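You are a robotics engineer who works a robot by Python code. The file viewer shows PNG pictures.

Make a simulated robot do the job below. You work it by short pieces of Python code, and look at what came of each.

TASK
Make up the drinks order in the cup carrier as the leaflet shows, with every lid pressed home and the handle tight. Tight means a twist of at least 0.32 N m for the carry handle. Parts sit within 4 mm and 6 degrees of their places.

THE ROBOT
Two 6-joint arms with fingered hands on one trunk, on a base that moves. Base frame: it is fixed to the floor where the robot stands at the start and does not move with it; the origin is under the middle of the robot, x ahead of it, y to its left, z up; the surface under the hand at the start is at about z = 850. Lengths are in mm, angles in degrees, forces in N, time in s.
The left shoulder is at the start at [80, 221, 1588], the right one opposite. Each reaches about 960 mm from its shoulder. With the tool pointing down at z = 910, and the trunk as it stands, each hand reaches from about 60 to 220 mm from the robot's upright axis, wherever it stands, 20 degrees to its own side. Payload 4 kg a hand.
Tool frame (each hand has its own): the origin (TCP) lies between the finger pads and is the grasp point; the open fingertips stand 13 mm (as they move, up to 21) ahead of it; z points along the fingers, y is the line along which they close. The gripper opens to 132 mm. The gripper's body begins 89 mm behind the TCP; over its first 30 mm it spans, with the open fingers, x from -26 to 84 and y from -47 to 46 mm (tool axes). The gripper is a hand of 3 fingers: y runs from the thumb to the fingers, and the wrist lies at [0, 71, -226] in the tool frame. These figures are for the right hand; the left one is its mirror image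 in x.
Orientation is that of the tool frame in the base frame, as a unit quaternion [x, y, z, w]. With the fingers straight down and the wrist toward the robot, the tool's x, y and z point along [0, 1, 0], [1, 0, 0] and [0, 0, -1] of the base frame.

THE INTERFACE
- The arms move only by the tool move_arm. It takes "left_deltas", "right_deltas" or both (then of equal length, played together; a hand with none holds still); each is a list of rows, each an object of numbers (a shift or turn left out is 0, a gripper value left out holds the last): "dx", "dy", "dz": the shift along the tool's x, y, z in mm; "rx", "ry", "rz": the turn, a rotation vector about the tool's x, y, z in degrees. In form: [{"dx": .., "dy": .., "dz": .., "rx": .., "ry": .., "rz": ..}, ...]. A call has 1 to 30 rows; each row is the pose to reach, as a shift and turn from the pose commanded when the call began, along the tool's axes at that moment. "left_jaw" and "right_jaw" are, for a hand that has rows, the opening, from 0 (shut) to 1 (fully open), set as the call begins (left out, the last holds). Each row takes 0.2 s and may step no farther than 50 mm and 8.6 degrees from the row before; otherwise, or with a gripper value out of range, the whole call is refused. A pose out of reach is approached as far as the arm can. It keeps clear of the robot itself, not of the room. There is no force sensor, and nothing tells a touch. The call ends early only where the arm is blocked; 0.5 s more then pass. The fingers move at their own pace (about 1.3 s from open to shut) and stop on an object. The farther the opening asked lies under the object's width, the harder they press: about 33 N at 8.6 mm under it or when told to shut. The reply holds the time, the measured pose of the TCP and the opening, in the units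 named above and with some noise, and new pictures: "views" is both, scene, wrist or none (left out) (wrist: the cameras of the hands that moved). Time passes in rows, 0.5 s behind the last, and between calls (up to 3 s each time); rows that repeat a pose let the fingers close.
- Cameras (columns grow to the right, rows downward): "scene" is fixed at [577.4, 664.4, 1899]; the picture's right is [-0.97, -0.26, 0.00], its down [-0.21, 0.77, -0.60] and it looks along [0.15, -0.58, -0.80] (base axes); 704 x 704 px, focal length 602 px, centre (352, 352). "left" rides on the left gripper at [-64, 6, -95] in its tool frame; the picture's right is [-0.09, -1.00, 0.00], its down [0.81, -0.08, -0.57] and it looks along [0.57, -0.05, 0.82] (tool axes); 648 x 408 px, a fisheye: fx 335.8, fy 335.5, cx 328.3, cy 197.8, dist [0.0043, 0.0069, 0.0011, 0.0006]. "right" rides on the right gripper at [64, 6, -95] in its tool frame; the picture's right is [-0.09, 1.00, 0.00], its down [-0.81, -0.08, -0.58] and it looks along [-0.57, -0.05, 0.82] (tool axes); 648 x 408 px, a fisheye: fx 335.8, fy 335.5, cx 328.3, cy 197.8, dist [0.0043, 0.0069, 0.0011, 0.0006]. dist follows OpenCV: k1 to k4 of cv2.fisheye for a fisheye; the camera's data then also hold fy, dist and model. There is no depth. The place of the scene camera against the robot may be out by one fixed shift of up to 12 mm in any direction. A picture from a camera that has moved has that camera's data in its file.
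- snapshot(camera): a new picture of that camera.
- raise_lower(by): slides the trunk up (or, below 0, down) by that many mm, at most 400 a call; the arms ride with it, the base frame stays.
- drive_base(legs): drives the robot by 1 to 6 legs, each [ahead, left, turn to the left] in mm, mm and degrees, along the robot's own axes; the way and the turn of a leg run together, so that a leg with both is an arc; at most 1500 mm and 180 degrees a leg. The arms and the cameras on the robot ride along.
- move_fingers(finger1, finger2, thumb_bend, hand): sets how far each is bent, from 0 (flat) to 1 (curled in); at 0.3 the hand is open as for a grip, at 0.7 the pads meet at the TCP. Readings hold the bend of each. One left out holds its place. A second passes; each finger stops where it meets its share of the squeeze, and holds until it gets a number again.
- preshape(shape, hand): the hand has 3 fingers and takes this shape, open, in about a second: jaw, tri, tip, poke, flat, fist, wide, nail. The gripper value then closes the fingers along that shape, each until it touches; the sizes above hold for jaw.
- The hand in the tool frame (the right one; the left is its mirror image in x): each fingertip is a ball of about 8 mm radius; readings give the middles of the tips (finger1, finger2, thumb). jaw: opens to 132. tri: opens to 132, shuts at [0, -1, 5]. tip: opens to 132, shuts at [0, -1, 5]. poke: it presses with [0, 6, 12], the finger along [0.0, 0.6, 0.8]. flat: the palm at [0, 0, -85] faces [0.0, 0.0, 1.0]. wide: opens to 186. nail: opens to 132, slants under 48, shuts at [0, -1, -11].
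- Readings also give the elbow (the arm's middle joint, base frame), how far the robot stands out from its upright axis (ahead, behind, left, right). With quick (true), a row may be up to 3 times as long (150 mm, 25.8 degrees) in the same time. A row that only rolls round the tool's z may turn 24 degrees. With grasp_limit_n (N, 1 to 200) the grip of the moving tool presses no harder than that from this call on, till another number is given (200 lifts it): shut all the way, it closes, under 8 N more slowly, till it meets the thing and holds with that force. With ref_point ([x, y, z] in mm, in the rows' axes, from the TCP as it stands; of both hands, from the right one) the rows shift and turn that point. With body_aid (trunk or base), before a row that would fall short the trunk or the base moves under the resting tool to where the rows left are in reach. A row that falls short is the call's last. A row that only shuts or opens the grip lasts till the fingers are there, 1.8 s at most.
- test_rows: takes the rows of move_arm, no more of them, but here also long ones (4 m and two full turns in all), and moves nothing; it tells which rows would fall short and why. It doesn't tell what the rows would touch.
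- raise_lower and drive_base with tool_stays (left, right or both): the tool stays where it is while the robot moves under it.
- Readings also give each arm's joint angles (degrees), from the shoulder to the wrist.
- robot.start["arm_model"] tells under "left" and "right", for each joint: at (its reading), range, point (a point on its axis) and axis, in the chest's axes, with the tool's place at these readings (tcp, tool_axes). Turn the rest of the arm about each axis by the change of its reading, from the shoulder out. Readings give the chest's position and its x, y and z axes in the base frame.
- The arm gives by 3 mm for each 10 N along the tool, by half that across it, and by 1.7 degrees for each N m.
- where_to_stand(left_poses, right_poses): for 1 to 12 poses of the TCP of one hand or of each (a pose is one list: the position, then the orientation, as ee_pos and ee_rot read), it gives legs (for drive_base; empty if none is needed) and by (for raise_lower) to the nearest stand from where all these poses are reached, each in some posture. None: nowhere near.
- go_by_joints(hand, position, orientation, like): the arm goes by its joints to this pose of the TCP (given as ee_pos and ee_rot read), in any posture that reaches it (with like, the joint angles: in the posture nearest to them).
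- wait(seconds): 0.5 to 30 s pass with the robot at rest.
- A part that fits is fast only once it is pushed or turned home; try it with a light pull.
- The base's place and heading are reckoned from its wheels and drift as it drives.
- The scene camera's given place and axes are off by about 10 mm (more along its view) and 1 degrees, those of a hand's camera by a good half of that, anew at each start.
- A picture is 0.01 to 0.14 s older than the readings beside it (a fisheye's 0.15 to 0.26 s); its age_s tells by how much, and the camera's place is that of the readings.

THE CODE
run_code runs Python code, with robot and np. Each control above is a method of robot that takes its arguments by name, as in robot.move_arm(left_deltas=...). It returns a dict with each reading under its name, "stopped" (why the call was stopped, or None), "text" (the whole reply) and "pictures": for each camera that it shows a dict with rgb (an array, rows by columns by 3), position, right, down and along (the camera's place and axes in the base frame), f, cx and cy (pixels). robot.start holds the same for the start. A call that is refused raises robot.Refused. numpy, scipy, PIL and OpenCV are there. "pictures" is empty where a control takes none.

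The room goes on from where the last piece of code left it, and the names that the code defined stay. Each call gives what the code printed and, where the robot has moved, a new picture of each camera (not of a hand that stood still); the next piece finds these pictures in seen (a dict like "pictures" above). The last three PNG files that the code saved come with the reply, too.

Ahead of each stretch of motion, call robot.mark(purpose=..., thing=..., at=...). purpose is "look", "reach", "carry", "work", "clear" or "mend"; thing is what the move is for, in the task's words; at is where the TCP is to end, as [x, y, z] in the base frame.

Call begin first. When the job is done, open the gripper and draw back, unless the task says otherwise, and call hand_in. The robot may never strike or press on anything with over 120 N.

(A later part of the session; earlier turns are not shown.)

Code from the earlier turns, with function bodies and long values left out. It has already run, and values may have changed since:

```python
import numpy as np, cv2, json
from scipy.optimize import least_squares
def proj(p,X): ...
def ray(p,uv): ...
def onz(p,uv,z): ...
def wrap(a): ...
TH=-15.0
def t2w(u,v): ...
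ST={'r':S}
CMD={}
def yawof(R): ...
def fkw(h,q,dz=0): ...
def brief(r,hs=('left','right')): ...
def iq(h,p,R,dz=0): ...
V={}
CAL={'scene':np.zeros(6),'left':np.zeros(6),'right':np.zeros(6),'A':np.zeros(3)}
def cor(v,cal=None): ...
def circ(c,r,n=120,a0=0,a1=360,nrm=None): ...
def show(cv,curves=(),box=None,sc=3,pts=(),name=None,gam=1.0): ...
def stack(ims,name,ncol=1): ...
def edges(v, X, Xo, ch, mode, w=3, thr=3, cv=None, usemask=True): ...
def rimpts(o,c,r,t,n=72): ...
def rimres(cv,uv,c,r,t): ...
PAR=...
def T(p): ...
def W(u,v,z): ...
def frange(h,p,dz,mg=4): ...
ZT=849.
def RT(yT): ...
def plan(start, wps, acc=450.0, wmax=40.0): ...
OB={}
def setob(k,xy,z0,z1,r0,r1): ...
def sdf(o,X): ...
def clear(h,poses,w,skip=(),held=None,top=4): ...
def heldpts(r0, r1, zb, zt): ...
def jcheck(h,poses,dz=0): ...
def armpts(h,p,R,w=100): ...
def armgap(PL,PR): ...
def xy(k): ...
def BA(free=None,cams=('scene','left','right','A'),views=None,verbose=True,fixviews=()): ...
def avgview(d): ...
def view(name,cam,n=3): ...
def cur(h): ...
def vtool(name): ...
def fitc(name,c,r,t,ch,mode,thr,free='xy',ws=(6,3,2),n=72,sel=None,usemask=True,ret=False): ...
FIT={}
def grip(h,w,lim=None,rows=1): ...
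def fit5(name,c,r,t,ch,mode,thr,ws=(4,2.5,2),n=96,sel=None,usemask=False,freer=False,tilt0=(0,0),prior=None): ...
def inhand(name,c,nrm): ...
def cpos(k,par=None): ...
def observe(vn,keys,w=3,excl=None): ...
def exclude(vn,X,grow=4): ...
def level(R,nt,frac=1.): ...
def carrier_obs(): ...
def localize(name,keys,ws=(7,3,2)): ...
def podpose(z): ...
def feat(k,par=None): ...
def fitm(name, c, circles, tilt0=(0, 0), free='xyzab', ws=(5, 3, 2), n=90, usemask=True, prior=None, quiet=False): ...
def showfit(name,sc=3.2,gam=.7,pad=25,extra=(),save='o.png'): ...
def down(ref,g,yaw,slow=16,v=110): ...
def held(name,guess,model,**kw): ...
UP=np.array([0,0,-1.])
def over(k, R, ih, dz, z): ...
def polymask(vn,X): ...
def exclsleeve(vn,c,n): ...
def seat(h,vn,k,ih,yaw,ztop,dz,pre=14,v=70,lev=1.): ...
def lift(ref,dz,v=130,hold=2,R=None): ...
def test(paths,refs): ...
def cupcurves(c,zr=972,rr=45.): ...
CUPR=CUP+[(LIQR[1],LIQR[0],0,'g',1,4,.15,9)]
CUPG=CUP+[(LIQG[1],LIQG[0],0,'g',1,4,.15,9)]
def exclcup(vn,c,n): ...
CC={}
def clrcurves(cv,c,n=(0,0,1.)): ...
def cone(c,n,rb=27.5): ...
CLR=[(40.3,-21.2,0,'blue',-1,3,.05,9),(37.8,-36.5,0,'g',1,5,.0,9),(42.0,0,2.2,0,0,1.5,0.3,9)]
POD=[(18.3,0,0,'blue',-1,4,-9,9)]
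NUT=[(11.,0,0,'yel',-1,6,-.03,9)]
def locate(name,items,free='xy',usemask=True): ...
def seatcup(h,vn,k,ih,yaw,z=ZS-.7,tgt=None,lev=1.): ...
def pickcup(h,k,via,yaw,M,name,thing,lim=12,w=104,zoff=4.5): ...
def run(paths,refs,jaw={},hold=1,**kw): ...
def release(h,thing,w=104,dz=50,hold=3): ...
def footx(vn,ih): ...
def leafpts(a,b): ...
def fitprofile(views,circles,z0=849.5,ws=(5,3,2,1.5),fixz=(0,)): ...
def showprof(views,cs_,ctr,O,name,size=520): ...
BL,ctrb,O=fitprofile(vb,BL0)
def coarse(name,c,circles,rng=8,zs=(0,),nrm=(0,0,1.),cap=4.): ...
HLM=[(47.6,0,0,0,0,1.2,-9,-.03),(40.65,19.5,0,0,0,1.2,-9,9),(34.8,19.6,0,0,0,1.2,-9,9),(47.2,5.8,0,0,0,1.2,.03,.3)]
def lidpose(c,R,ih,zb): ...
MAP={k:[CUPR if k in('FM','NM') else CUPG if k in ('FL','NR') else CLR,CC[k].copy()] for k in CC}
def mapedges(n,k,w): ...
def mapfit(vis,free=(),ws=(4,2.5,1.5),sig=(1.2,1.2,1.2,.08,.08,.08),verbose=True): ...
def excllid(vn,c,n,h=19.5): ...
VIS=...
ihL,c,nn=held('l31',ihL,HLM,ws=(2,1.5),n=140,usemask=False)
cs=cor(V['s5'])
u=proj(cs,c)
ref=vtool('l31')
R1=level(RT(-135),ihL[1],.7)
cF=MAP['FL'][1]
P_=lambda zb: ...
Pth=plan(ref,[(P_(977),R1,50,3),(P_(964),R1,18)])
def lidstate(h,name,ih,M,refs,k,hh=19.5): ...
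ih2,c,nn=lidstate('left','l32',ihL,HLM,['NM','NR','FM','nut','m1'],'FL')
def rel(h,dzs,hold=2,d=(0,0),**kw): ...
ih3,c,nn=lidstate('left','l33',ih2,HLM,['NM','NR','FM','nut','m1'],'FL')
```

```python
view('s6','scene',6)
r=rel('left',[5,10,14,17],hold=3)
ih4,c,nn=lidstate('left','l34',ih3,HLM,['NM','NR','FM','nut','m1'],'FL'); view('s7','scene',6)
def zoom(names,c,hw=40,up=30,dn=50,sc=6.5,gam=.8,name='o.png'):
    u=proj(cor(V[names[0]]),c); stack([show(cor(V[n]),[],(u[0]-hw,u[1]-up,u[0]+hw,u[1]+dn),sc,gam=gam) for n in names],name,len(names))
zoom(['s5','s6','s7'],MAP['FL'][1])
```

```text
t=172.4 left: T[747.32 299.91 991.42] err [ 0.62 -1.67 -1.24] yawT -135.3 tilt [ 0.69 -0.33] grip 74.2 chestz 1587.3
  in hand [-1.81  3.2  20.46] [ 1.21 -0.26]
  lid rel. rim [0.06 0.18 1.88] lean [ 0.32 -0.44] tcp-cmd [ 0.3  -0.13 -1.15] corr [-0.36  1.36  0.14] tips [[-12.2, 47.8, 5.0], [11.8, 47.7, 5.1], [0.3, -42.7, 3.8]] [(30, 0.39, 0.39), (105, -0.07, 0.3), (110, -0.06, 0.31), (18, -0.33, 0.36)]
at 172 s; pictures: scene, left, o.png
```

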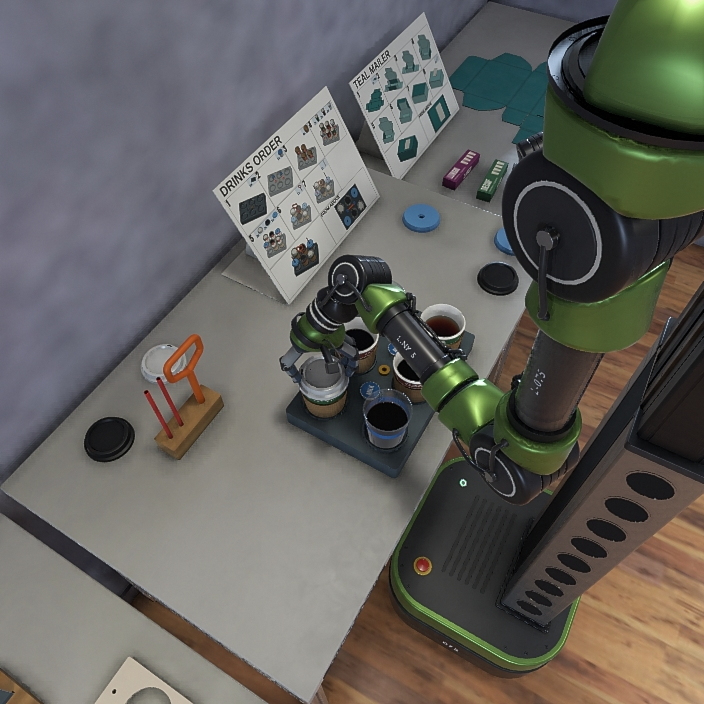

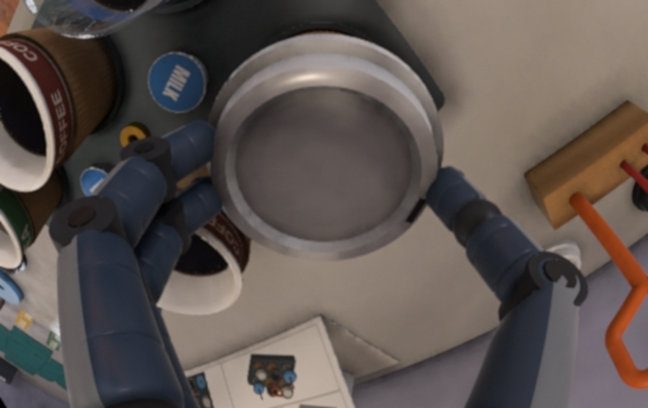

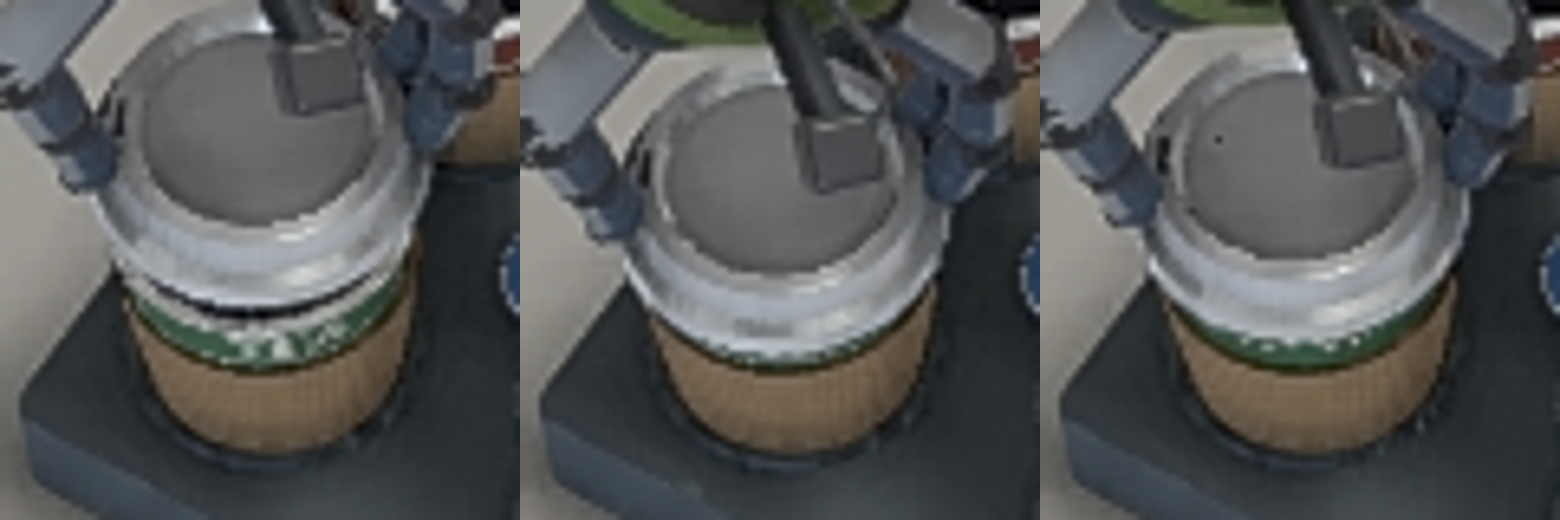

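```python
r=rel('left',[-4,-7.5],hold=0)
setob('cFL',cpos('FL'),855,984,34,48); release('left','white lid',w=106,dz=45)
view('l35','left'); view('s8','scene',6)
LID={}
LID['FL'],nn=fitm('l35',coarse('l35',MAP['FL'][1]-[0,0,5],HLM,rng=3,zs=(-2,0,2)),HLM,ws=(2.5,1.5)); print(T(LID['FL']-MAP['FL'][1]))
ims=[show(cor(V['lB']),[],(340,90,510,320),3.3),show(cor(V['s0']),[],(135,325,235,470),5.3),show(cor(V['l23']),[],(480,70,648,310),3.2)]
stack(ims,'o.png',3)
```

```text
t=173.2 left: T[746.73 299.44 983.52] err [ 0.03 -2.14 -1.65] yawT -135.4 tilt [ 0.69 -0.19] grip 74.2 chestz 1587.3
t=176.2 left: T[ 746.32  300.75 1029.33] err [-0.41  1.31  0.81] yawT -135.4 tilt [ 0.76 -0.27] grip 106.1 chestz 1587.3
l35 fit T [743.12 299.03 962.85] lean [ 0.71 -0.27] [(19, 0.36, 0.36), (82, 0.01, 0.23), (85, -0.13, 0.21), (20, -0.1, 0.43)]
[-0.53 -1.19 -6.28]
at 176 s; pictures: scene, left, o.png
```

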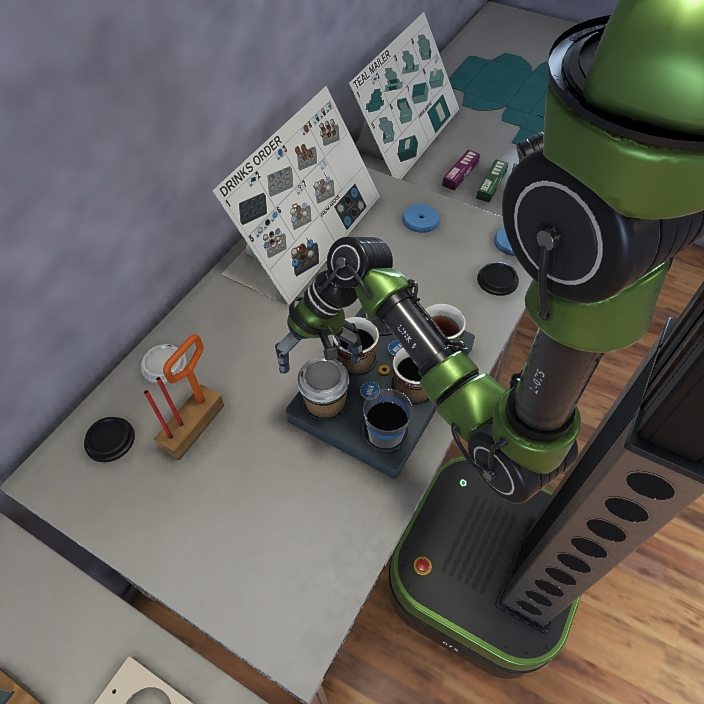

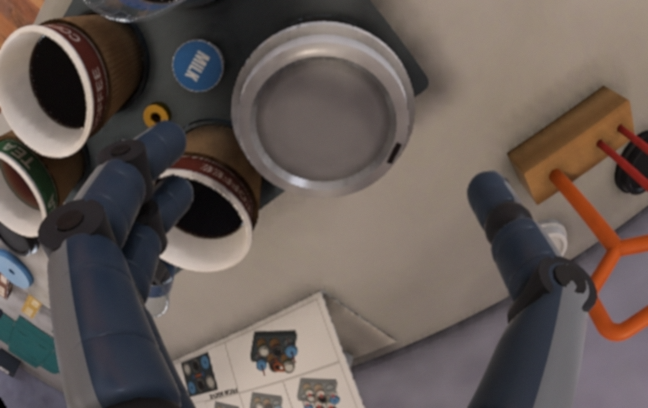

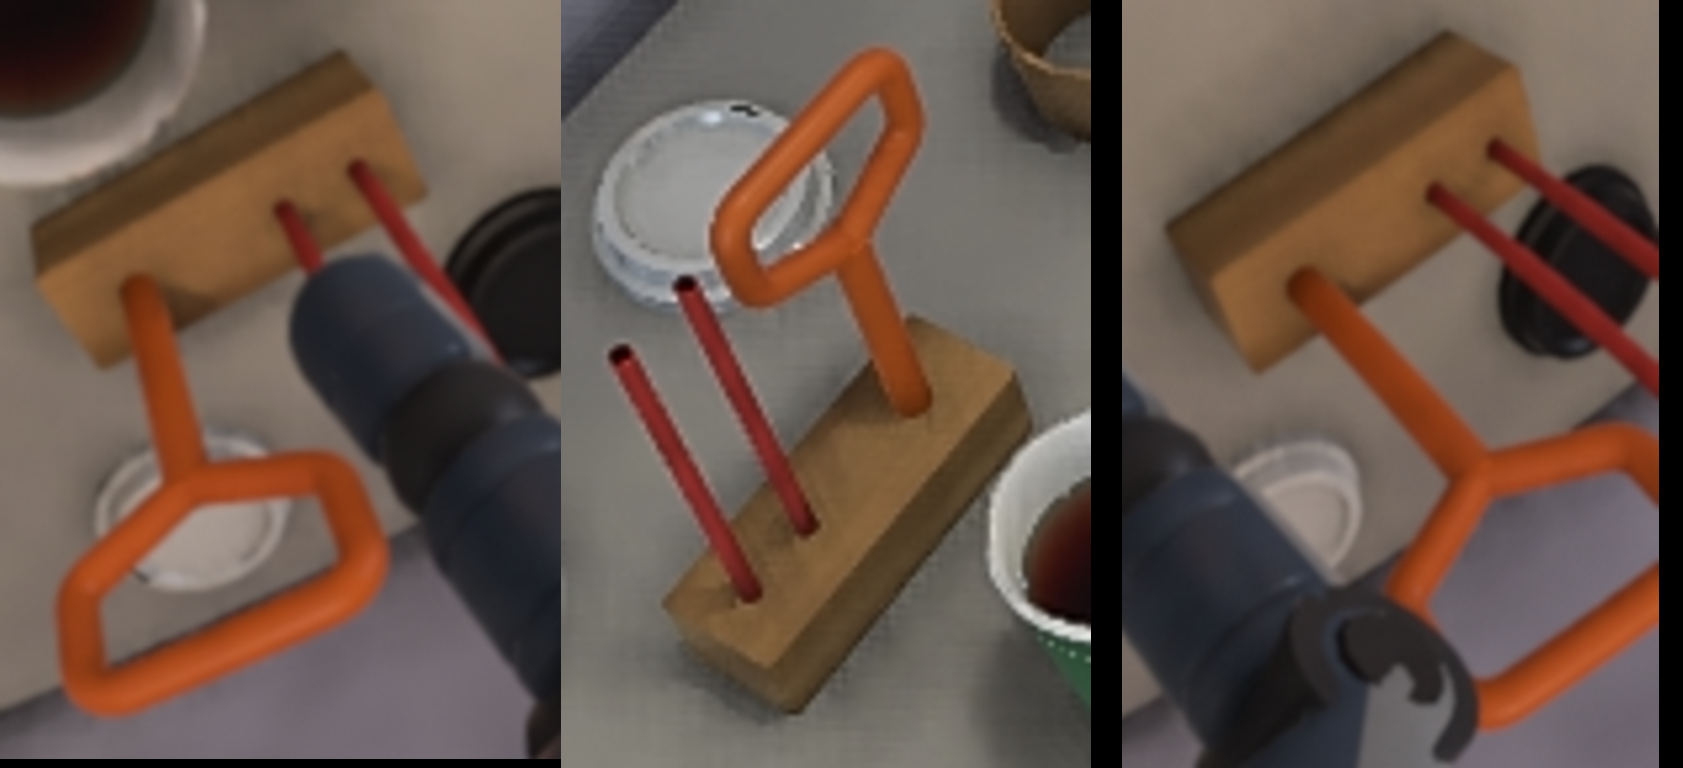

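```python
def tri(obs):
    A=np.zeros((3,3)); b=np.zeros(3); L=[]
    for n,uv in obs.items():
        cv=cor(V[n]); d=ray(cv,np.array(uv,float)-.5); o=cv['position']; Pm=np.eye(3)-np.outer(d,d); A+=Pm; b+=Pm@o; L.append((o,Pm))
    X=np.linalg.solve(A,b); return X,max(np.linalg.norm(Pm@(X-o)) for o,Pm in L)
HP={}
for k,o in dict(base=dict(lB=(382.4,178.8),s0=(201.2,400.8),l23=(537.5,159.4)),fork=dict(lB=(397,236.7),s0=(189.5,370.3),l23=(590.3,218.4)),
  loL=dict(lB=(438.5,233),s0=(172.5,379.5)),upL=dict(lB=(451.5,262.1),s0=(166.9,366.9)),upR=dict(lB=(369.4,299.7),s0=(195.6,336.9)),loR=dict(lB=(363.6,270.3),s0=(199.9,349.2)),
  T1=dict(lB=(426.4,153.9),s0=(181.2,424.2),l23=(578.4,130.3)),T2=dict(lB=(448.5,141.5),s0=(170.3,437.1),l23=(596.9,116.6)),
  nl=dict(lB=(454.2,116.7),s0=(174.2,450.8)),fl=dict(lB=(469.7,147.6),s0=(154.4,438.8)),fr=dict(lB=(371.5,201.5),s0=(201.2,384.4)),nr=dict(lB=(352.1,173.3),s0=(220.7,395.2))).items():
    HP[k],e=tri(o); print(k,T(HP[k]),round(e,1))
cs=cor(V['s0'])
for k,uv in (('T1',(158.6,378.8)),('T2',(146.3,391.8))):
    zs=np.arange(950,1080,.5); e=[np.linalg.norm(proj(cs,np.r_[HP[k][:2],z])-np.array(uv)+.5) for z in zs]; print(k,'top',zs[np.argmin(e)],min(e))
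print('table far edge',T(onz(cs,np.array([[0,487.],[212,272]]),849.5)[0]),T(onz(cs,np.array([212,272.]),849.5)))
```

```text
base [950.84 419.14 892.24] 1.0
fork [950.26 418.55 995.84] 0.9
loL [ 951.91  456.08 1015.21] 0.5
upL [ 951.37  456.82 1053.36] 1.8
upR [ 950.75  381.44 1053.03] 0.5
loR [ 950.74  380.4  1016.96] 1.0
T1 [950.66 478.97 892.32] 0.6
T2 [952.2  509.34 890.  ] 1.0
nl [928.64 527.57 888.16] 0.4
fl [974.11 527.99 891.48] 0.9
fr [975.41 389.33 889.14] 0.5
nr [920.1  394.66 901.34] 0.6
T1 top 1050.5 0.3067457827749065
T2 top 1050.0 0.3043776106761423
table far edge [1179.08  735.21  849.5 ] [1170.8   113.85  849.5 ]
at 176 s; pictures: none, as the robot has not moved
```

```python
OB['block']=('b',np.array([926,388,ZT]),np.array([976,529,891.])); OB['handle']=('b',np.array([943,373,890.]),np.array([959,465,1061.]))
setob('T1',t2w(951,479),890,1051,4,4); setob('T2',t2w(951.3,509),890,1051,4,4)
OB['wall']=('b',np.array([1200,-2000,0.]),np.array([1400,2000,3000.]))
PAR['W2x'],PAR['W2y']=t2w(1097,374); PAR['B1x'],PAR['B1y']=ctrb[0][:2]; PAR['B2x'],PAR['B2y']=t2w(826,-290)
def armclear(h,poses,dzs=None,top=3):
    X=[];rr=[]; t=np.linspace(0,1,14)
    for i,(p,R) in enumerate(poses):
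        dz=0 if dzs is None else dzs[i]; pts=fkw(h,iq(h,p,R,dz),dz)[2]
        X+=[pts[5]+(pts[3]-pts[5])*t[:,None],pts[[5,3]],p+(np.array([0,20,-160.])+np.array([0,51,-66.])*t[:,None])@R.T]; rr+=[32+8*t,[44,52],np.full(14,38.)]
    X=np.vstack(X); rr=np.concatenate(rr); o={k:float((sdf(ob,X)-rr).min()) for k,ob in OB.items()}
    return {k:round(v) for k,v in sorted(o.items(),key=lambda kv:kv[1])[:top]}
for k,ys in (('W2',(-150,-158,-165)),('K1',(-135,-145,-152))):
    for y in ys:
        for dz in (-175,-205):
            ps=[(np.r_[xy(k),871],RT(y))]
            q=iq('left',*ps[0],dz)
            print(k,y,dz,None if q is None else (q.round(),armclear('left',ps,[dz]),clear('left',ps*2,108,skip=(k,),top=3)))
```

```text
W2 -150 -175 (array([  -4.,   50.,    0.,   29.,  -29.,  -48., -133.]), {'handle': 32, 'wall': 82, 'T1': 115}, {'table': 9, 'handle': 36, 'wall': 39})
W2 -150 -205 (array([  -4.,   47.,    0.,   40.,  -26.,  -55., -137.]), {'handle': 23, 'wall': 82, 'T1': 110}, {'table': 9, 'handle': 36, 'wall': 39})
W2 -158 -175 (array([  -4.,   47.,    0.,   34.,  -22.,  -46., -144.]), {'handle': 25, 'wall': 84, 'T1': 106}, {'table': 9, 'handle': 30, 'wall': 35})
W2 -158 -205 (array([  -4.,   45.,    0.,   43.,  -20.,  -53., -148.]), {'handle': 18, 'wall': 84, 'T1': 102}, {'table': 9, 'handle': 30, 'wall': 35})
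W2 -165 -175 (array([  -3.,   46.,    0.,   36.,  -16.,  -45., -155.]), {'handle': 21, 'wall': 84, 'T1': 99}, {'table': 9, 'handle': 25, 'wall': 33})
W2 -165 -205 (array([  -3.,   44.,    0.,   44.,  -14.,  -51., -157.]), {'handle': 14, 'wall': 84, 'T1': 95}, {'table': 9, 'handle': 25, 'wall': 33})
K1 -135 -175 (array([  11.,   50.,    0.,   29.,  -29.,  -47., -133.]), {'T2': 32, 'handle': 33, 'T1': 35}, {'table': 9, 'T2': 28, 'handle': 34})
K1 -135 -205 (array([  11.,   47.,    0.,   39.,  -26.,  -54., -138.]), {'T2': 25, 'handle': 25, 'T1': 27}, {'table': 9, 'T2': 28, 'handle': 34})
K1 -145 -175 (array([  12.,   47.,    0.,   34.,  -20.,  -45., -148.]), {'T2': 27, 'T1': 34, 'handle': 35}, {'table': 9, 'T2': 23, 'T1': 32})
K1 -145 -205 (array([  12.,   45.,    0.,   43.,  -18.,  -52., -151.]), {'T2': 21, 'handle': 28, 'T1': 28}, {'table': 9, 'T2': 23, 'T1': 32})
K1 -152 -175 (array([  13.,   46.,    0.,   36.,  -13.,  -44., -159.]), {'T2': 26, 'T1': 36, 'handle': 39}, {'table': 9, 'T2': 21, 'block': 32})
K1 -152 -205 (array([  13.,   44.,    0.,   44.,  -12.,  -50., -161.]), {'T2': 20, 'T1': 30, 'handle': 32}, {'table': 9, 'T2': 21, 'block': 32})
at 176 s; pictures: none, as the robot has not moved
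```

```python
BLM=[(47.3,0,0,'blue',-1,3,-9,-.03),(43.,13.7,0,'blue',-1,3,.75,9),(7.7,11.6,0,'g',1,2,-9,9),(47.,5.8,0,'blue',-1,3,.03,.45)]
view('r32','right'); cB1,_=fitm('r32',np.r_[xy('B1'),850],BLM,free='xyz',ws=(4,2,1.5))
refR=vtool('r32'); g=np.r_[cB1[:2],cB1[2]+13.2]-RT(102)[:,1]*.7; print(T(refR[0]),T(g))
PRr=down(refR,g,102)
cL=cur('left')
PLl=plan(cL,[(W(830,290,1095),-140,200,50),(W(1030,330,1092),-150,200,30),(W(1097,374,1046),-150,100)])
print(len(PLl),jcheck('left',PLl),clear('left',PLl,108),armclear('left',PLl),clear('right',PRr,112,skip=('B1',)))
```

```text
r32 fit T [ 594.49 -329.15  850.31] lean [0. 0.] [(15, -0.21, 0.21), 0, (90, 0.23, 0.23), (35, -0.01, 0.15)]
[ 594.94 -334.13  927.41] [ 594.64 -329.83  863.51]
14 margin 26 maxstep 10 elbow z 1211 q [  -4.   50.    0.   29.  -29.  -48. -133.] {'handle': 33, 'cFL': 37, 'wall': 39, 'cFM': 56} {'wall': 82, 'handle': 151, 'cFL': 172} {'table': 2, 'K2': 14, 'B2': 179, 'cNR': 255}
at 176 s; pictures: none, as the robot has not moved
```

```python
BLM=[(47.3,0,0,'blue',-1,3,-9,-.03),(43.,13.7,0,'blue',-1,3,.57,9),(7.7,11.6,0,'g',1,2,-9,9),(47.,5.8,0,'blue',-1,3,.03,.45)]
robot.mark(purpose='reach',thing='blue lid',at=list(map(float,g)))
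r=run({'right':PRr,'left':PLl},{'right':refR,'left':cL},jaw={'left':108},hold=0); r=grip('right',0,10)
view('r33','right'); p,R=vtool('r33'); c0=coarse('r33',np.r_[cB1[:2],p[2]-13.2],BLM,rng=4,zs=(-1.5,0,1.5),cap=10)
ihR,c,nn=held('r33',(R.T@(c0-p),UP),BLM,ws=(3,2,1.5),n=140); showfit('r33',3.4,1.0);
```

```text
t=180.3 right: T[ 593.98 -328.98  863.35] err [-0.66  0.86 -0.17] yawT 102.1 tilt [-0.17 -0.12] grip 111.5 chestz 1587.3
t=180.3 left: T[1096.32  374.98 1045.98] err [-0.68  0.98 -0.02] yawT -149.7 tilt [-0.24 -0.22] grip 107.6 chestz 1587.3
t 182.1 grip 84.8 tips [[11.8, 51.3, 4.4], [-12.3, 50.2, 5.3], [-0.4, -52.0, 4.2]] pos [ 595.29 -329.97  864.7 ] None
r33 fit T [ 594.64 -329.17  850.72] lean [0.21 0.02] [(26, -0.08, 0.15), (59, -0.04, 0.07), (121, 0.31, 0.33), (25, -0.09, 0.32)]
  in hand [-0.35  0.5  14.48] [-0.03 -0.16]
at 182 s; pictures: scene, right, left, o.png
```

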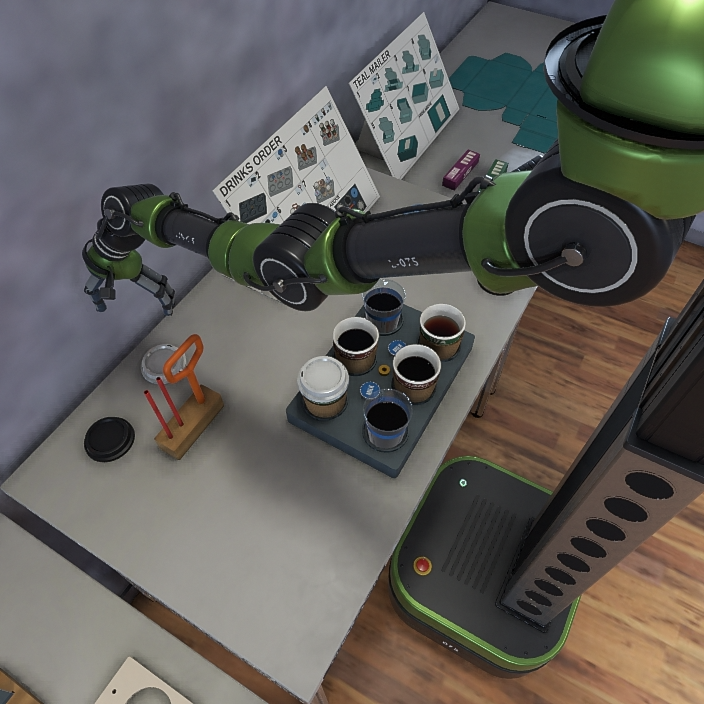

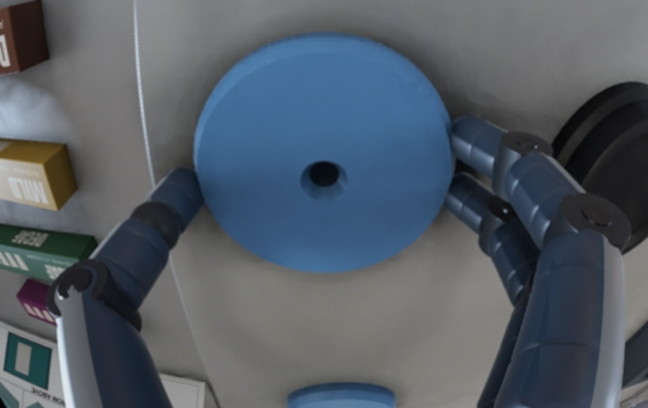

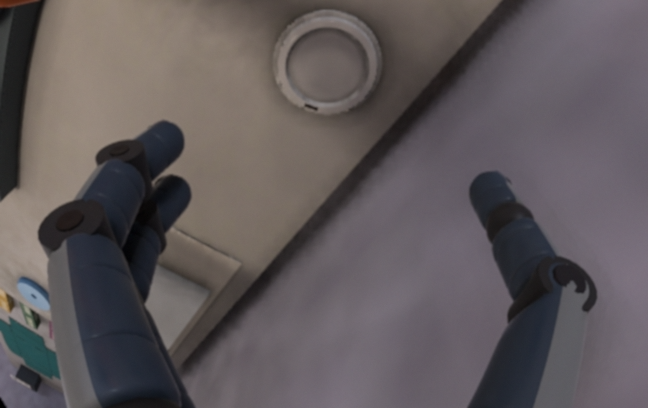

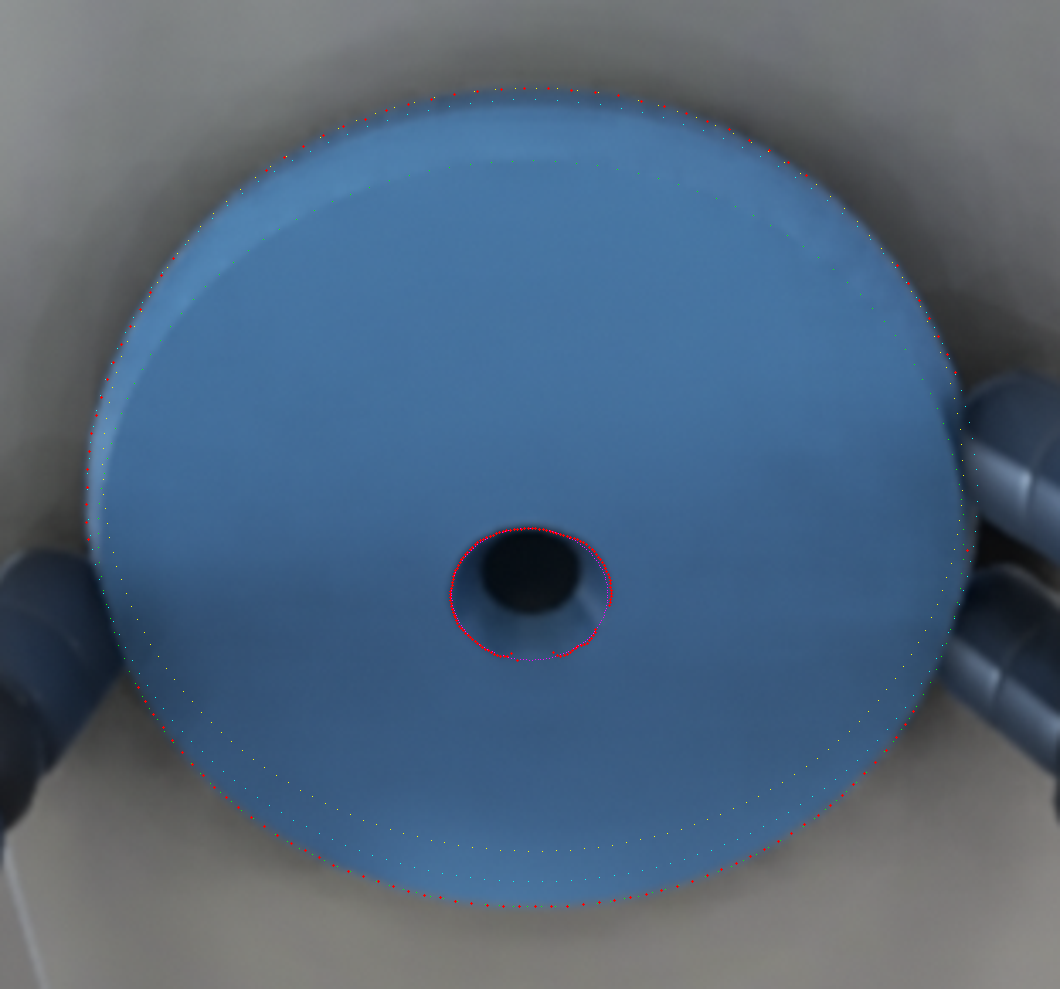

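```python
print('HLM',HLM); print('BLM',BLM); print('CUPR',CUPR); print('CUPG',CUPG); print('CLR',CLR); print('NUT',NUT)
for k in MAP: print(k, MAP[k][0] if isinstance(MAP[k][0],str) else type(MAP[k][0]), T(MAP[k][1]), len(MAP[k]))
for k in OB: 
    o=OB[k]; print(k,o[0],[np.round(x,1) for x in o[1:]])
```

```text
HLM [(47.6, 0, 0, 0, 0, 1.2, -9, -0.03), (40.65, 19.5, 0, 0, 0, 1.2, -9, 9), (34.8, 19.6, 0, 0, 0, 1.2, -9, 9), (47.2, 5.8, 0, 0, 0, 1.2, 0.03, 0.3)]
BLM [(47.3, 0, 0, 'blue', -1, 3, -9, -0.03), (43.0, 13.7, 0, 'blue', -1, 3, 0.57, 9), (7.7, 11.6, 0, 'g', 1, 2, -9, 9), (47.0, 5.8, 0, 'blue', -1, 3, 0.03, 0.45)]
CUPR [(41.6, 0, 2.4, 0, 0, 2.5, -9, 9), (41.6, 0, -2.1, 'g', 1, 6, -9, -0.05), (np.float64(36.36298457407463), np.float64(-26.87790257805605), 0, 'g', 1, 4, 0.15, 9)]
CUPG [(41.6, 0, 2.4, 0, 0, 2.5, -9, 9), (41.6, 0, -2.1, 'g', 1, 6, -9, -0.05), (np.float64(36.47812064578116), np.float64(-26.33244802379103), 0, 'g', 1, 4, 0.15, 9)]
CLR [(40.3, -21.2, 0, 'blue', -1, 3, 0.05, 9), (37.8, -36.5, 0, 'g', 1, 5, 0.0, 9), (42.0, 0, 2.2, 0, 0, 1.5, 0.3, 9)]
NUT [(11.0, 0, 0, 'yel', -1, 6, -0.03, 9)]
FM <class 'list'> [741.81 183.65 968.88] 2
FR <class 'list'> [742.47  69.09 968.51] 2
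NR <class 'list'> [611.33  70.57 969.18] 2
NM <class 'list'> [610.18 185.18 968.9 ] 2
FL <class 'list'> [743.65 300.22 969.13] 2
NL <class 'list'> [610.51 298.17 968.51] 2
nut <class 'list'> [676.56 183.76 898.55] 2
m1 <class 'list'> [676.06 242.33 903.58] 2
m2 <class 'list'> [676.97 125.19 901.09] 2
W2 f [array([1157.6,   78. ]), np.float64(849.0), np.int64(868), np.int64(48), np.int64(42)]
K1 f [array([1183.6,  265.7]), np.float64(849.0), np.int64(868), np.int64(48), np.int64(42)]
K2 f [array([ 512. , -341.6]), np.float64(849.0), np.int64(868), np.int64(48), np.int64(42)]
B1 f [array([ 489.4, -476.3]), np.float64(849.0), np.int64(868), np.int64(48), np.int64(42)]
B2 f [array([ 723.2, -495.1]), np.float64(849.0), np.int64(868), np.int64(48), np.int64(42)]
ringFL f [array([795.3,  96.5]), np.int64(889), np.int64(895), np.int64(45), np.int64(45)]
ringFM f [array([764.8, -15. ]), np.int64(889), np.int64(895), np.int64(45), np.int64(45)]
ringFR f [array([ 734.3, -126.5]), np.int64(889), np.int64(895), np.int64(45), np.int64(45)]
ringNL f [array([667.9, 131.3]), np.int64(889), np.int64(895), np.int64(45), np.int64(45)]
ringNM f [array([637.4,  19.8]), np.int64(889), np.int64(895), np.int64(45), np.int64(45)]
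ringNR f [array([606.8, -91.7]), np.int64(889), np.int64(895), np.int64(45), np.int64(45)]
nut f [array([701.1,   2.4]), np.int64(889), np.int64(898), np.int64(12), np.int64(12)]
carrier b [array([553.6,   6.8, 849. ]), array([799.6, 360.8, 889. ])]
block b [array([926., 388., 849.]), array([976., 529., 891.])]
handle b [array([943., 373., 890.]), array([ 959.,  465., 1061.])]
T1 f [array([1042.6,  216.5]), np.int64(890), np.int64(1051), np.int64(4), np.int64(4)]
T2 f [array([1050.6,  245.4]), np.int64(890), np.int64(1051), np.int64(4), np.int64(4)]
leaf leaf []
M1 f [array([716.4,  57.6]), np.int64(889), np.int64(904), np.int64(15), np.int64(19)]
M2 f [array([686. , -54.1]), np.int64(889), np.int64(904), np.int64(15), np.int64(19)]
slNR f [array([607. , -92.6]), np.int64(889), np.float64(946.5), np.int64(38), np.int64(44)]
slFL f [array([795.,  96.]), np.int64(889), np.float64(946.5), np.int64(38), np.int64(44)]
slFM f [array([764.7, -15.6]), np.int64(889), np.float64(946.5), np.int64(38), np.int64(44)]
slNM f [array([637.2,  18.9]), np.int64(889), np.float64(946.5), np.int64(38), np.int64(44)]
cFM f [array([764.8, -15. ]), np.int64(855), np.int64(970), np.int64(29), np.float64(44.5)]
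cFR f [array([ 734.3, -126.5]), np.int64(855), np.int64(970), np.int64(30), np.float64(44.5)]
cNR f [array([606.8, -91.7]), np.int64(855), np.int64(970), np.int64(30), np.float64(44.5)]
cNM f [array([637.4,  19.8]), np.int64(855), np.int64(970), np.int64(30), np.float64(44.5)]
cFL f [array([795.3,  96.5]), np.int64(855), np.int64(984), np.int64(34), np.int64(48)]
cNL f [array([667.9, 131.3]), np.int64(855), np.int64(970), np.int64(30), np.float64(44.5)]
wall b [array([ 1200., -2000.,     0.]), array([1400., 2000., 3000.])]
at 182 s; pictures: none, as the robot has not moved
```

```python
h='right'; c0=cur(h); print(T(c0[0]), wrap(yawof(c0[1])-TH)); brief(ST['r'])
print(frange('right',lidpose(MAP['NL'][1],RT(155),ihR,992.5),0))
HLB=heldpts(47.3,44,14.5,1)
OB.pop('B1',None)
for yw in (145,150,155):
    g=lidpose(MAP['NL'][1],RT(yw),ihR,992.5)
    P=plan(c0,[(c0[0]+[0,0,45],102,110,20),(W(600,-215,1015),108,220,70),(W(610,60,1020),135,220,60),(g+[0,0,6],yw,200,8),(g,yw,60)])
    print(yw,len(P),jcheck(h,P),clear(h,P[2:],85,held=HLB),armclear(h,P),armgap([cur('left')],P),test({h:P},{h:c0}))
```

```text
[ 594.44 -329.69  865.21] 102.0381472283583
t=182.1 stopped=None chest=[358.1, 71.2, 1587.3]
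 left: [1154.8   78.9 1046.3] yawT=-149.7 tilt=[-0.39 -0.13] grip=107.6 q=[-4.5, 47.0, 0.0, 35.0, -27.6, -50.8, -134.1]
 right: [ 489.6 -472.8  864.7] yawT=102.1 tilt=[-0.11  0.  ] grip=84.8 q=[50.1, -14.3, 0.0, 89.4, -27.4, -41.9, -136.5]
140..-130 -110..-60
145 20 margin 8 maxstep 14 elbow z 1210 q [ -69.    7.    0.   92.  -40. -106.  -84.] {'cNL': 22, 'cNM': 29, 'cNR': 33, 'cFL': 39} {'K2': 142, 'cNL': 159, 'cNM': 168} 89 right hand would fall short: row 6, 7, 8, 9, 10, 11, 12, 13, 14, 15, 16, 17, 18, 19, 20 (row 6: the arm would meet the robot's body; short by 44.0 mm and 3.0 degrees; another posture of the arm reaches the last pose; with body_aid the robot looks for a place from which the rows are in reach)
150 20 margin 10 maxstep 14 elbow z 1210 q [ -69.    6.    0.   93.  -41. -103.  -88.] {'cNL': 22, 'cNM': 29, 'cNR': 33, 'cFL': 38} {'K2': 142, 'cNL': 159, 'cNM': 168} 91 right hand would fall short: row 6, 7, 8, 9, 10, 11, 12, 13, 14, 15, 16, 17, 18, 19, 20 (row 6: the arm would meet the robot's body; short by 44.0 mm and 3.0 degrees; another posture of the arm reaches the last pose; with body_aid the robot looks for a place from which the rows are in reach)
155 20 margin 12 maxstep 14 elbow z 1211 q [ -69.    5.    0.   94.  -41. -100.  -92.] {'cNL': 22, 'cNM': 29, 'cNR': 33, 'cFL': 37} {'K2': 142, 'cNL': 159, 'cNM': 168} 94 right hand would fall short: row 6, 7, 8, 9, 10, 11, 12, 13, 14, 15, 16, 17, 18, 19, 20 (row 6: the arm would meet the robot's body; short by 44.0 mm and 3.0 degrees; another posture of the arm reaches the last pose; with body_aid the robot looks for a place from which the rows are in reach)
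at 182 s; pictures: scene
```

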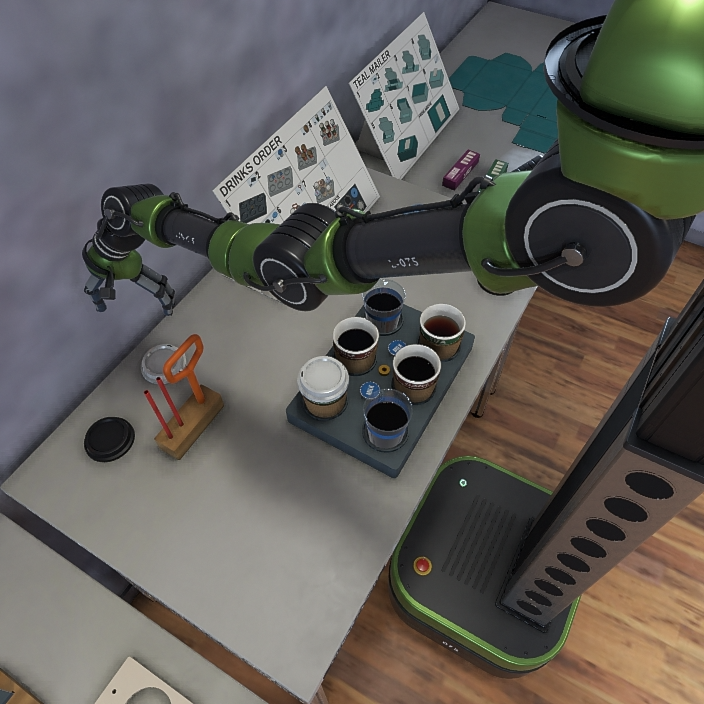

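```python
yw=152; g=lidpose(MAP['NL'][1],RT(yw),ihR,992.5)
for (a,b) in [((660,-230),(680,20)),((690,-240),(700,20)),((720,-240),(730,20)),((680,-260),(700,-50))]:
    P=plan(c0,[(c0[0]+[0,0,40],102,110,20),(W(*a,1008),112,220,70),(W(*b,1020),130,220,80),(g+[0,0,8],yw,200,8),(g,yw,60)])
    print(a,b,len(P),jcheck(h,P),clear(h,P[2:],85,held=HLB),armclear(h,P),armgap([cur('left')],P),test({h:P},{h:c0})[:150])
```

```text
(660, -230) (680, 20) 20 margin 12 maxstep 10 elbow z 1210 q [ -69.    5.    0.   94.  -41. -102.  -90.] {'cNL': 22, 'cNM': 31, 'cNR': 33, 'cFR': 34} {'K2': 143, 'cNL': 159, 'cNM': 169} 91 ok
(690, -240) (700, 20) 21 margin 12 maxstep 9 elbow z 1210 q [ -69.    5.    0.   94.  -41. -102.  -90.] {'cNL': 22, 'cNM': 31, 'cFM': 33, 'cNR': 33} {'K2': 142, 'cNL': 159, 'cNM': 169} 90 ok
(720, -240) (730, 20) 22 margin 12 maxstep 8 elbow z 1210 q [ -69.    5.    0.   94.  -41. -102.  -90.] {'cNL': 22, 'cNM': 31, 'cFL': 32, 'cFM': 32} {'K2': 142, 'cNL': 159, 'cNM': 168} 89 ok
(680, -260) (700, -50) 21 margin 12 maxstep 9 elbow z 1210 q [ -69.    5.    0.   94.  -41. -102.  -90.] {'cNL': 22, 'cNM': 31, 'cNR': 33, 'cFR': 33} {'K2': 142, 'cNL': 159, 'cNM': 168} 91 ok
at 182 s; pictures: scene
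```

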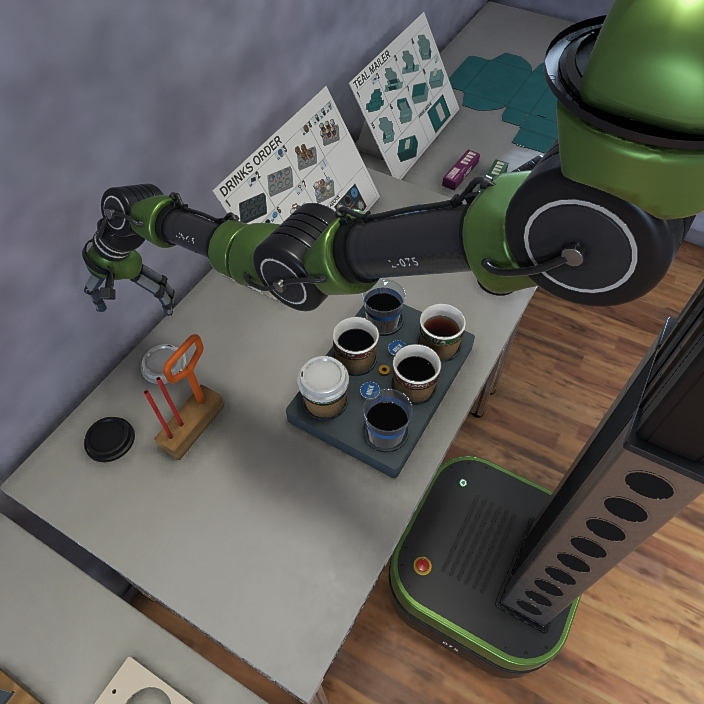

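```python
P=plan(c0,[(c0[0]+[0,0,40],102,110,20),(W(668,-235,1008),112,220,70),(W(680,20,1020),130,220,80),(g+[0,0,8],yw,200,8),(g,yw,60)])
print(len(P),jcheck(h,P),clear(h,P[2:],85,held=HLB),test({h:P},{h:c0})[:150])
robot.mark(purpose='carry',thing='blue lid',at=list(map(float,g)))
r=run({h:P},{h:c0},hold=3); brief(r,('right',))
view('b1h','right')
ih1,c,nn=held('b1h',ihR,BLM,ws=(4,2,1.5),n=140)
showfit('b1h',sc=2.6)
```

```text
21 margin 12 maxstep 10 elbow z 1211 q [ -69.    5.    0.   94.  -41. -102.  -90.] {'cNL': 22, 'cNM': 31, 'cNR': 33, 'cFR': 34} ok
t=187.9 right: T[ 610.18  297.44 1006.01] err [-0.61 -0.19 -0.97] yawT 151.8 tilt [-0.07  0.17] grip 0.0 chestz 1588.5
t=187.9 stopped=None chest=[359.7, 73.3, 1588.5]
 right: [ 666.6  129.2 1005.8] yawT=151.8 tilt=[-0.05  0.11] grip=0.0 q=[-69.6, 4.5, 0.0, 94.4, -40.6, -102.0, -89.3]
b1h fit T [ 573.18  254.77 1051.04] lean [18.08 54.13] [0, (1, 0.0, 0.0), (2, -0.0, 0.0), 0]
  in hand [ 54.99  12.56 -45.11] [-56.26   9.65]
at 188 s; pictures: scene, right, o.png
```

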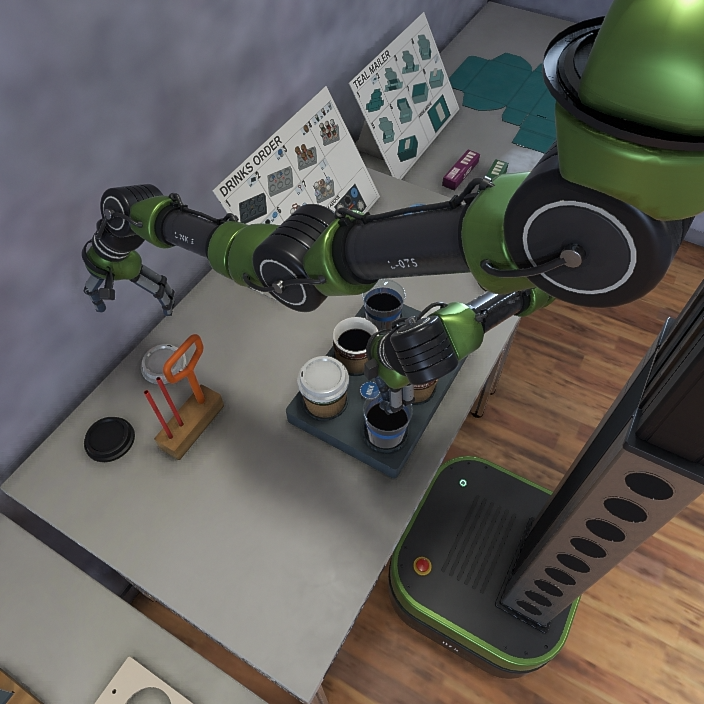

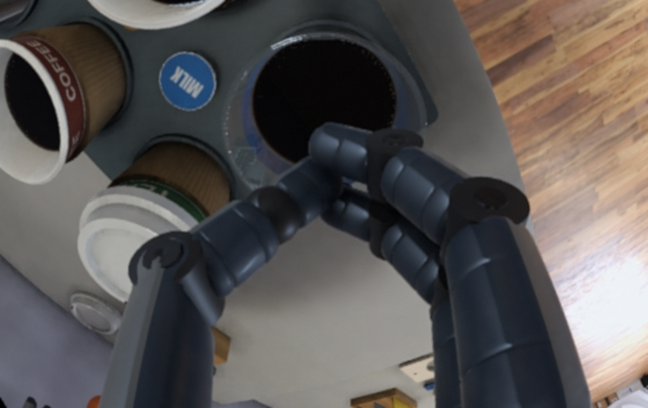

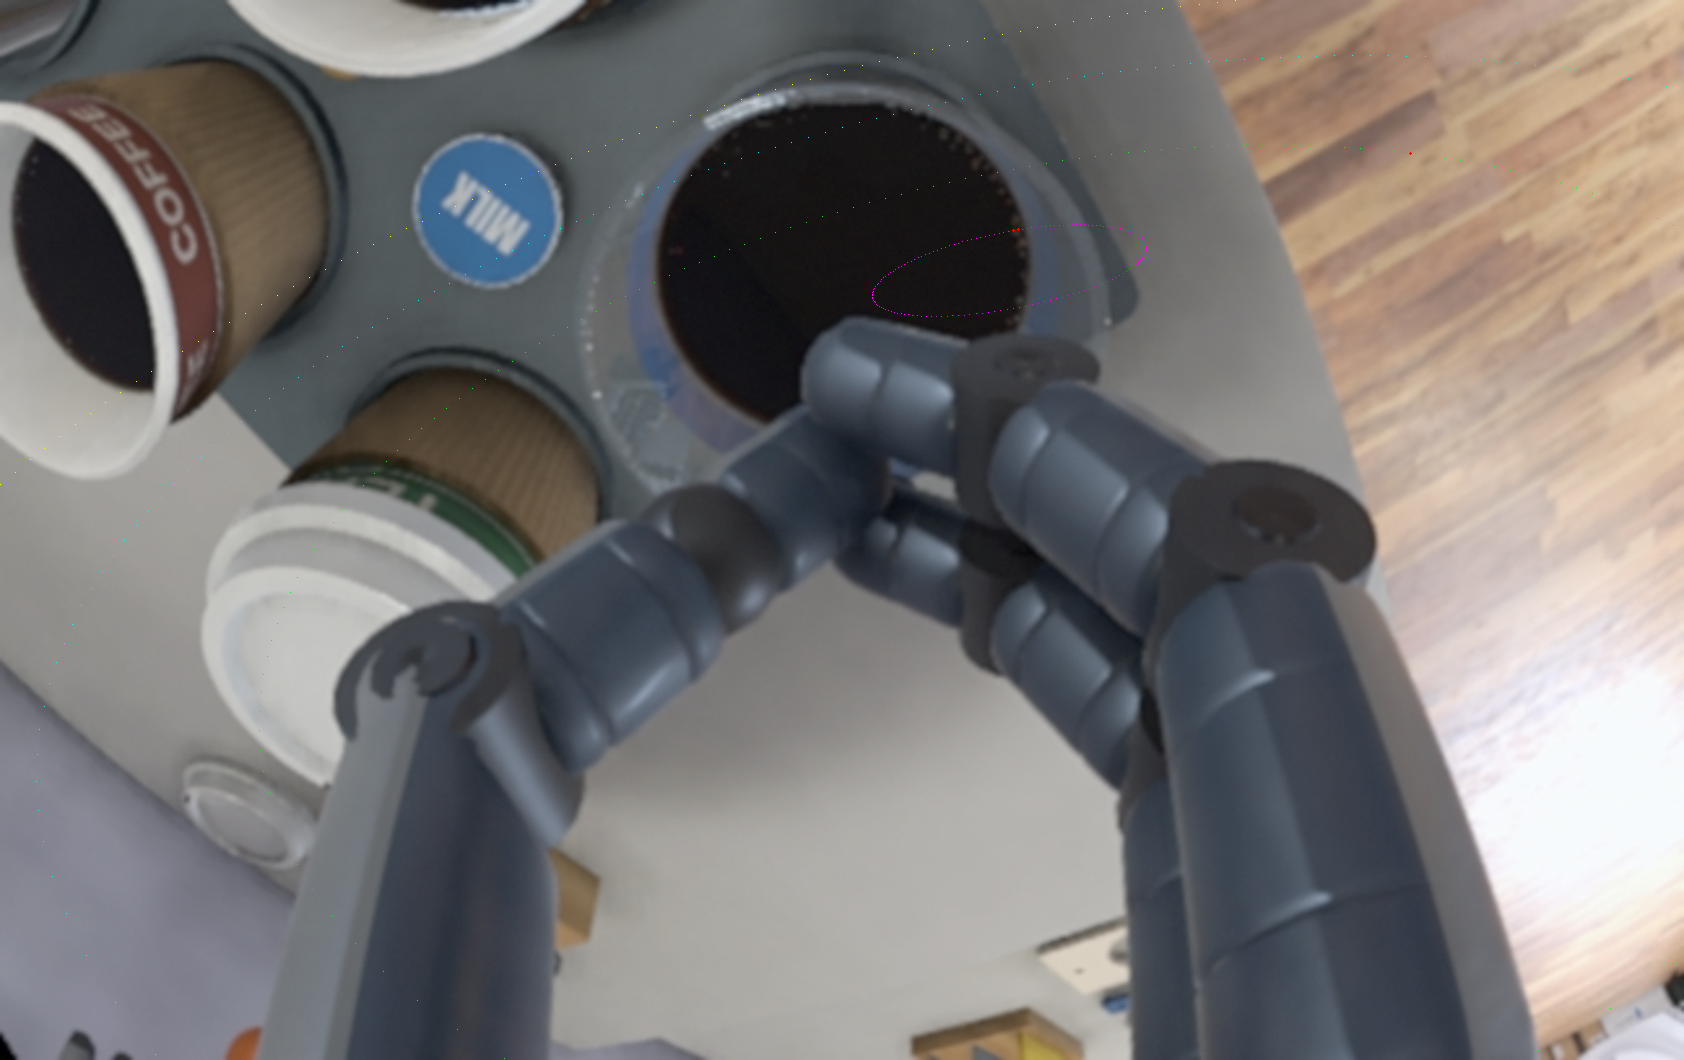

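```python
view('s188','scene')
cv=cor(V['s188'])
print(proj(cv,W(594.6,-329.2,855)),proj(cv,W(826,-290,855)),proj(cv,W(583,-197.4,855)))
show(cv,[circ(W(594.6,-329.2,850),47,80),circ(W(826,-290,850),47,80),circ(W(583,-197.4,850),47,80)],(330,130,580,330),6,name='o.png')
print(r['text'][:1500])
```

```text
[513.41 240.44] [420.54 217.61] [497.16 277.29]
time: 187.9
left_ee_pos: [1157.0, 79.1, 1046.5]
left_ee_rot: [0.795, -0.606, -0.001, 0.003]
left_grip_width: 107.6
left_shape: jaw
left_bend: [0.38, 0.37, 0.37]
left_fingertips: [[-12.6, 60.8, 5.2], [12.3, 62.0, 4.6], [-0.5, -62.4, 4.9]]
left_joint angles: [-4.5, 46.9, 0.0, 35.2, -27.5, -50.9, -134.1]
left_elbow: [771.8, 169.2, 1360.6]
right_ee_pos: [666.6, 129.2, 1005.8]
right_ee_rot: [-0.397, 0.918, 0.001, 0.0]
right_grip_width: 0.0
right_shape: jaw
right_bend: [0.71, 0.71, 0.7]
right_fingertips: [[11.8, 5.4, 5.5], [-12.5, 4.6, 4.1], [-0.7, -2.0, 1.5]]
right_joint angles: [-69.6, 4.5, 0.0, 94.4, -40.6, -102.0, -89.3]
right_elbow: [416.2, -105.4, 1217.9]
right joints allow a turn about the tool's z of: [20.0, -80.0]
trunk travel left (down, up): [-840.0, 0.0]
robot x, y, heading: [357.7, 74.0, -14.5]
stands out: [848.0, 290.0, 299.0, 312.0]
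chest position: [359.7, 73.3, 1588.5]
chest axes: [[0.9683, -0.2499, -0.0026], [0.2499, 0.9683, -0.0007], [0.0026, 0.0, 1.0]]
at 188 s; pictures: o.png
```

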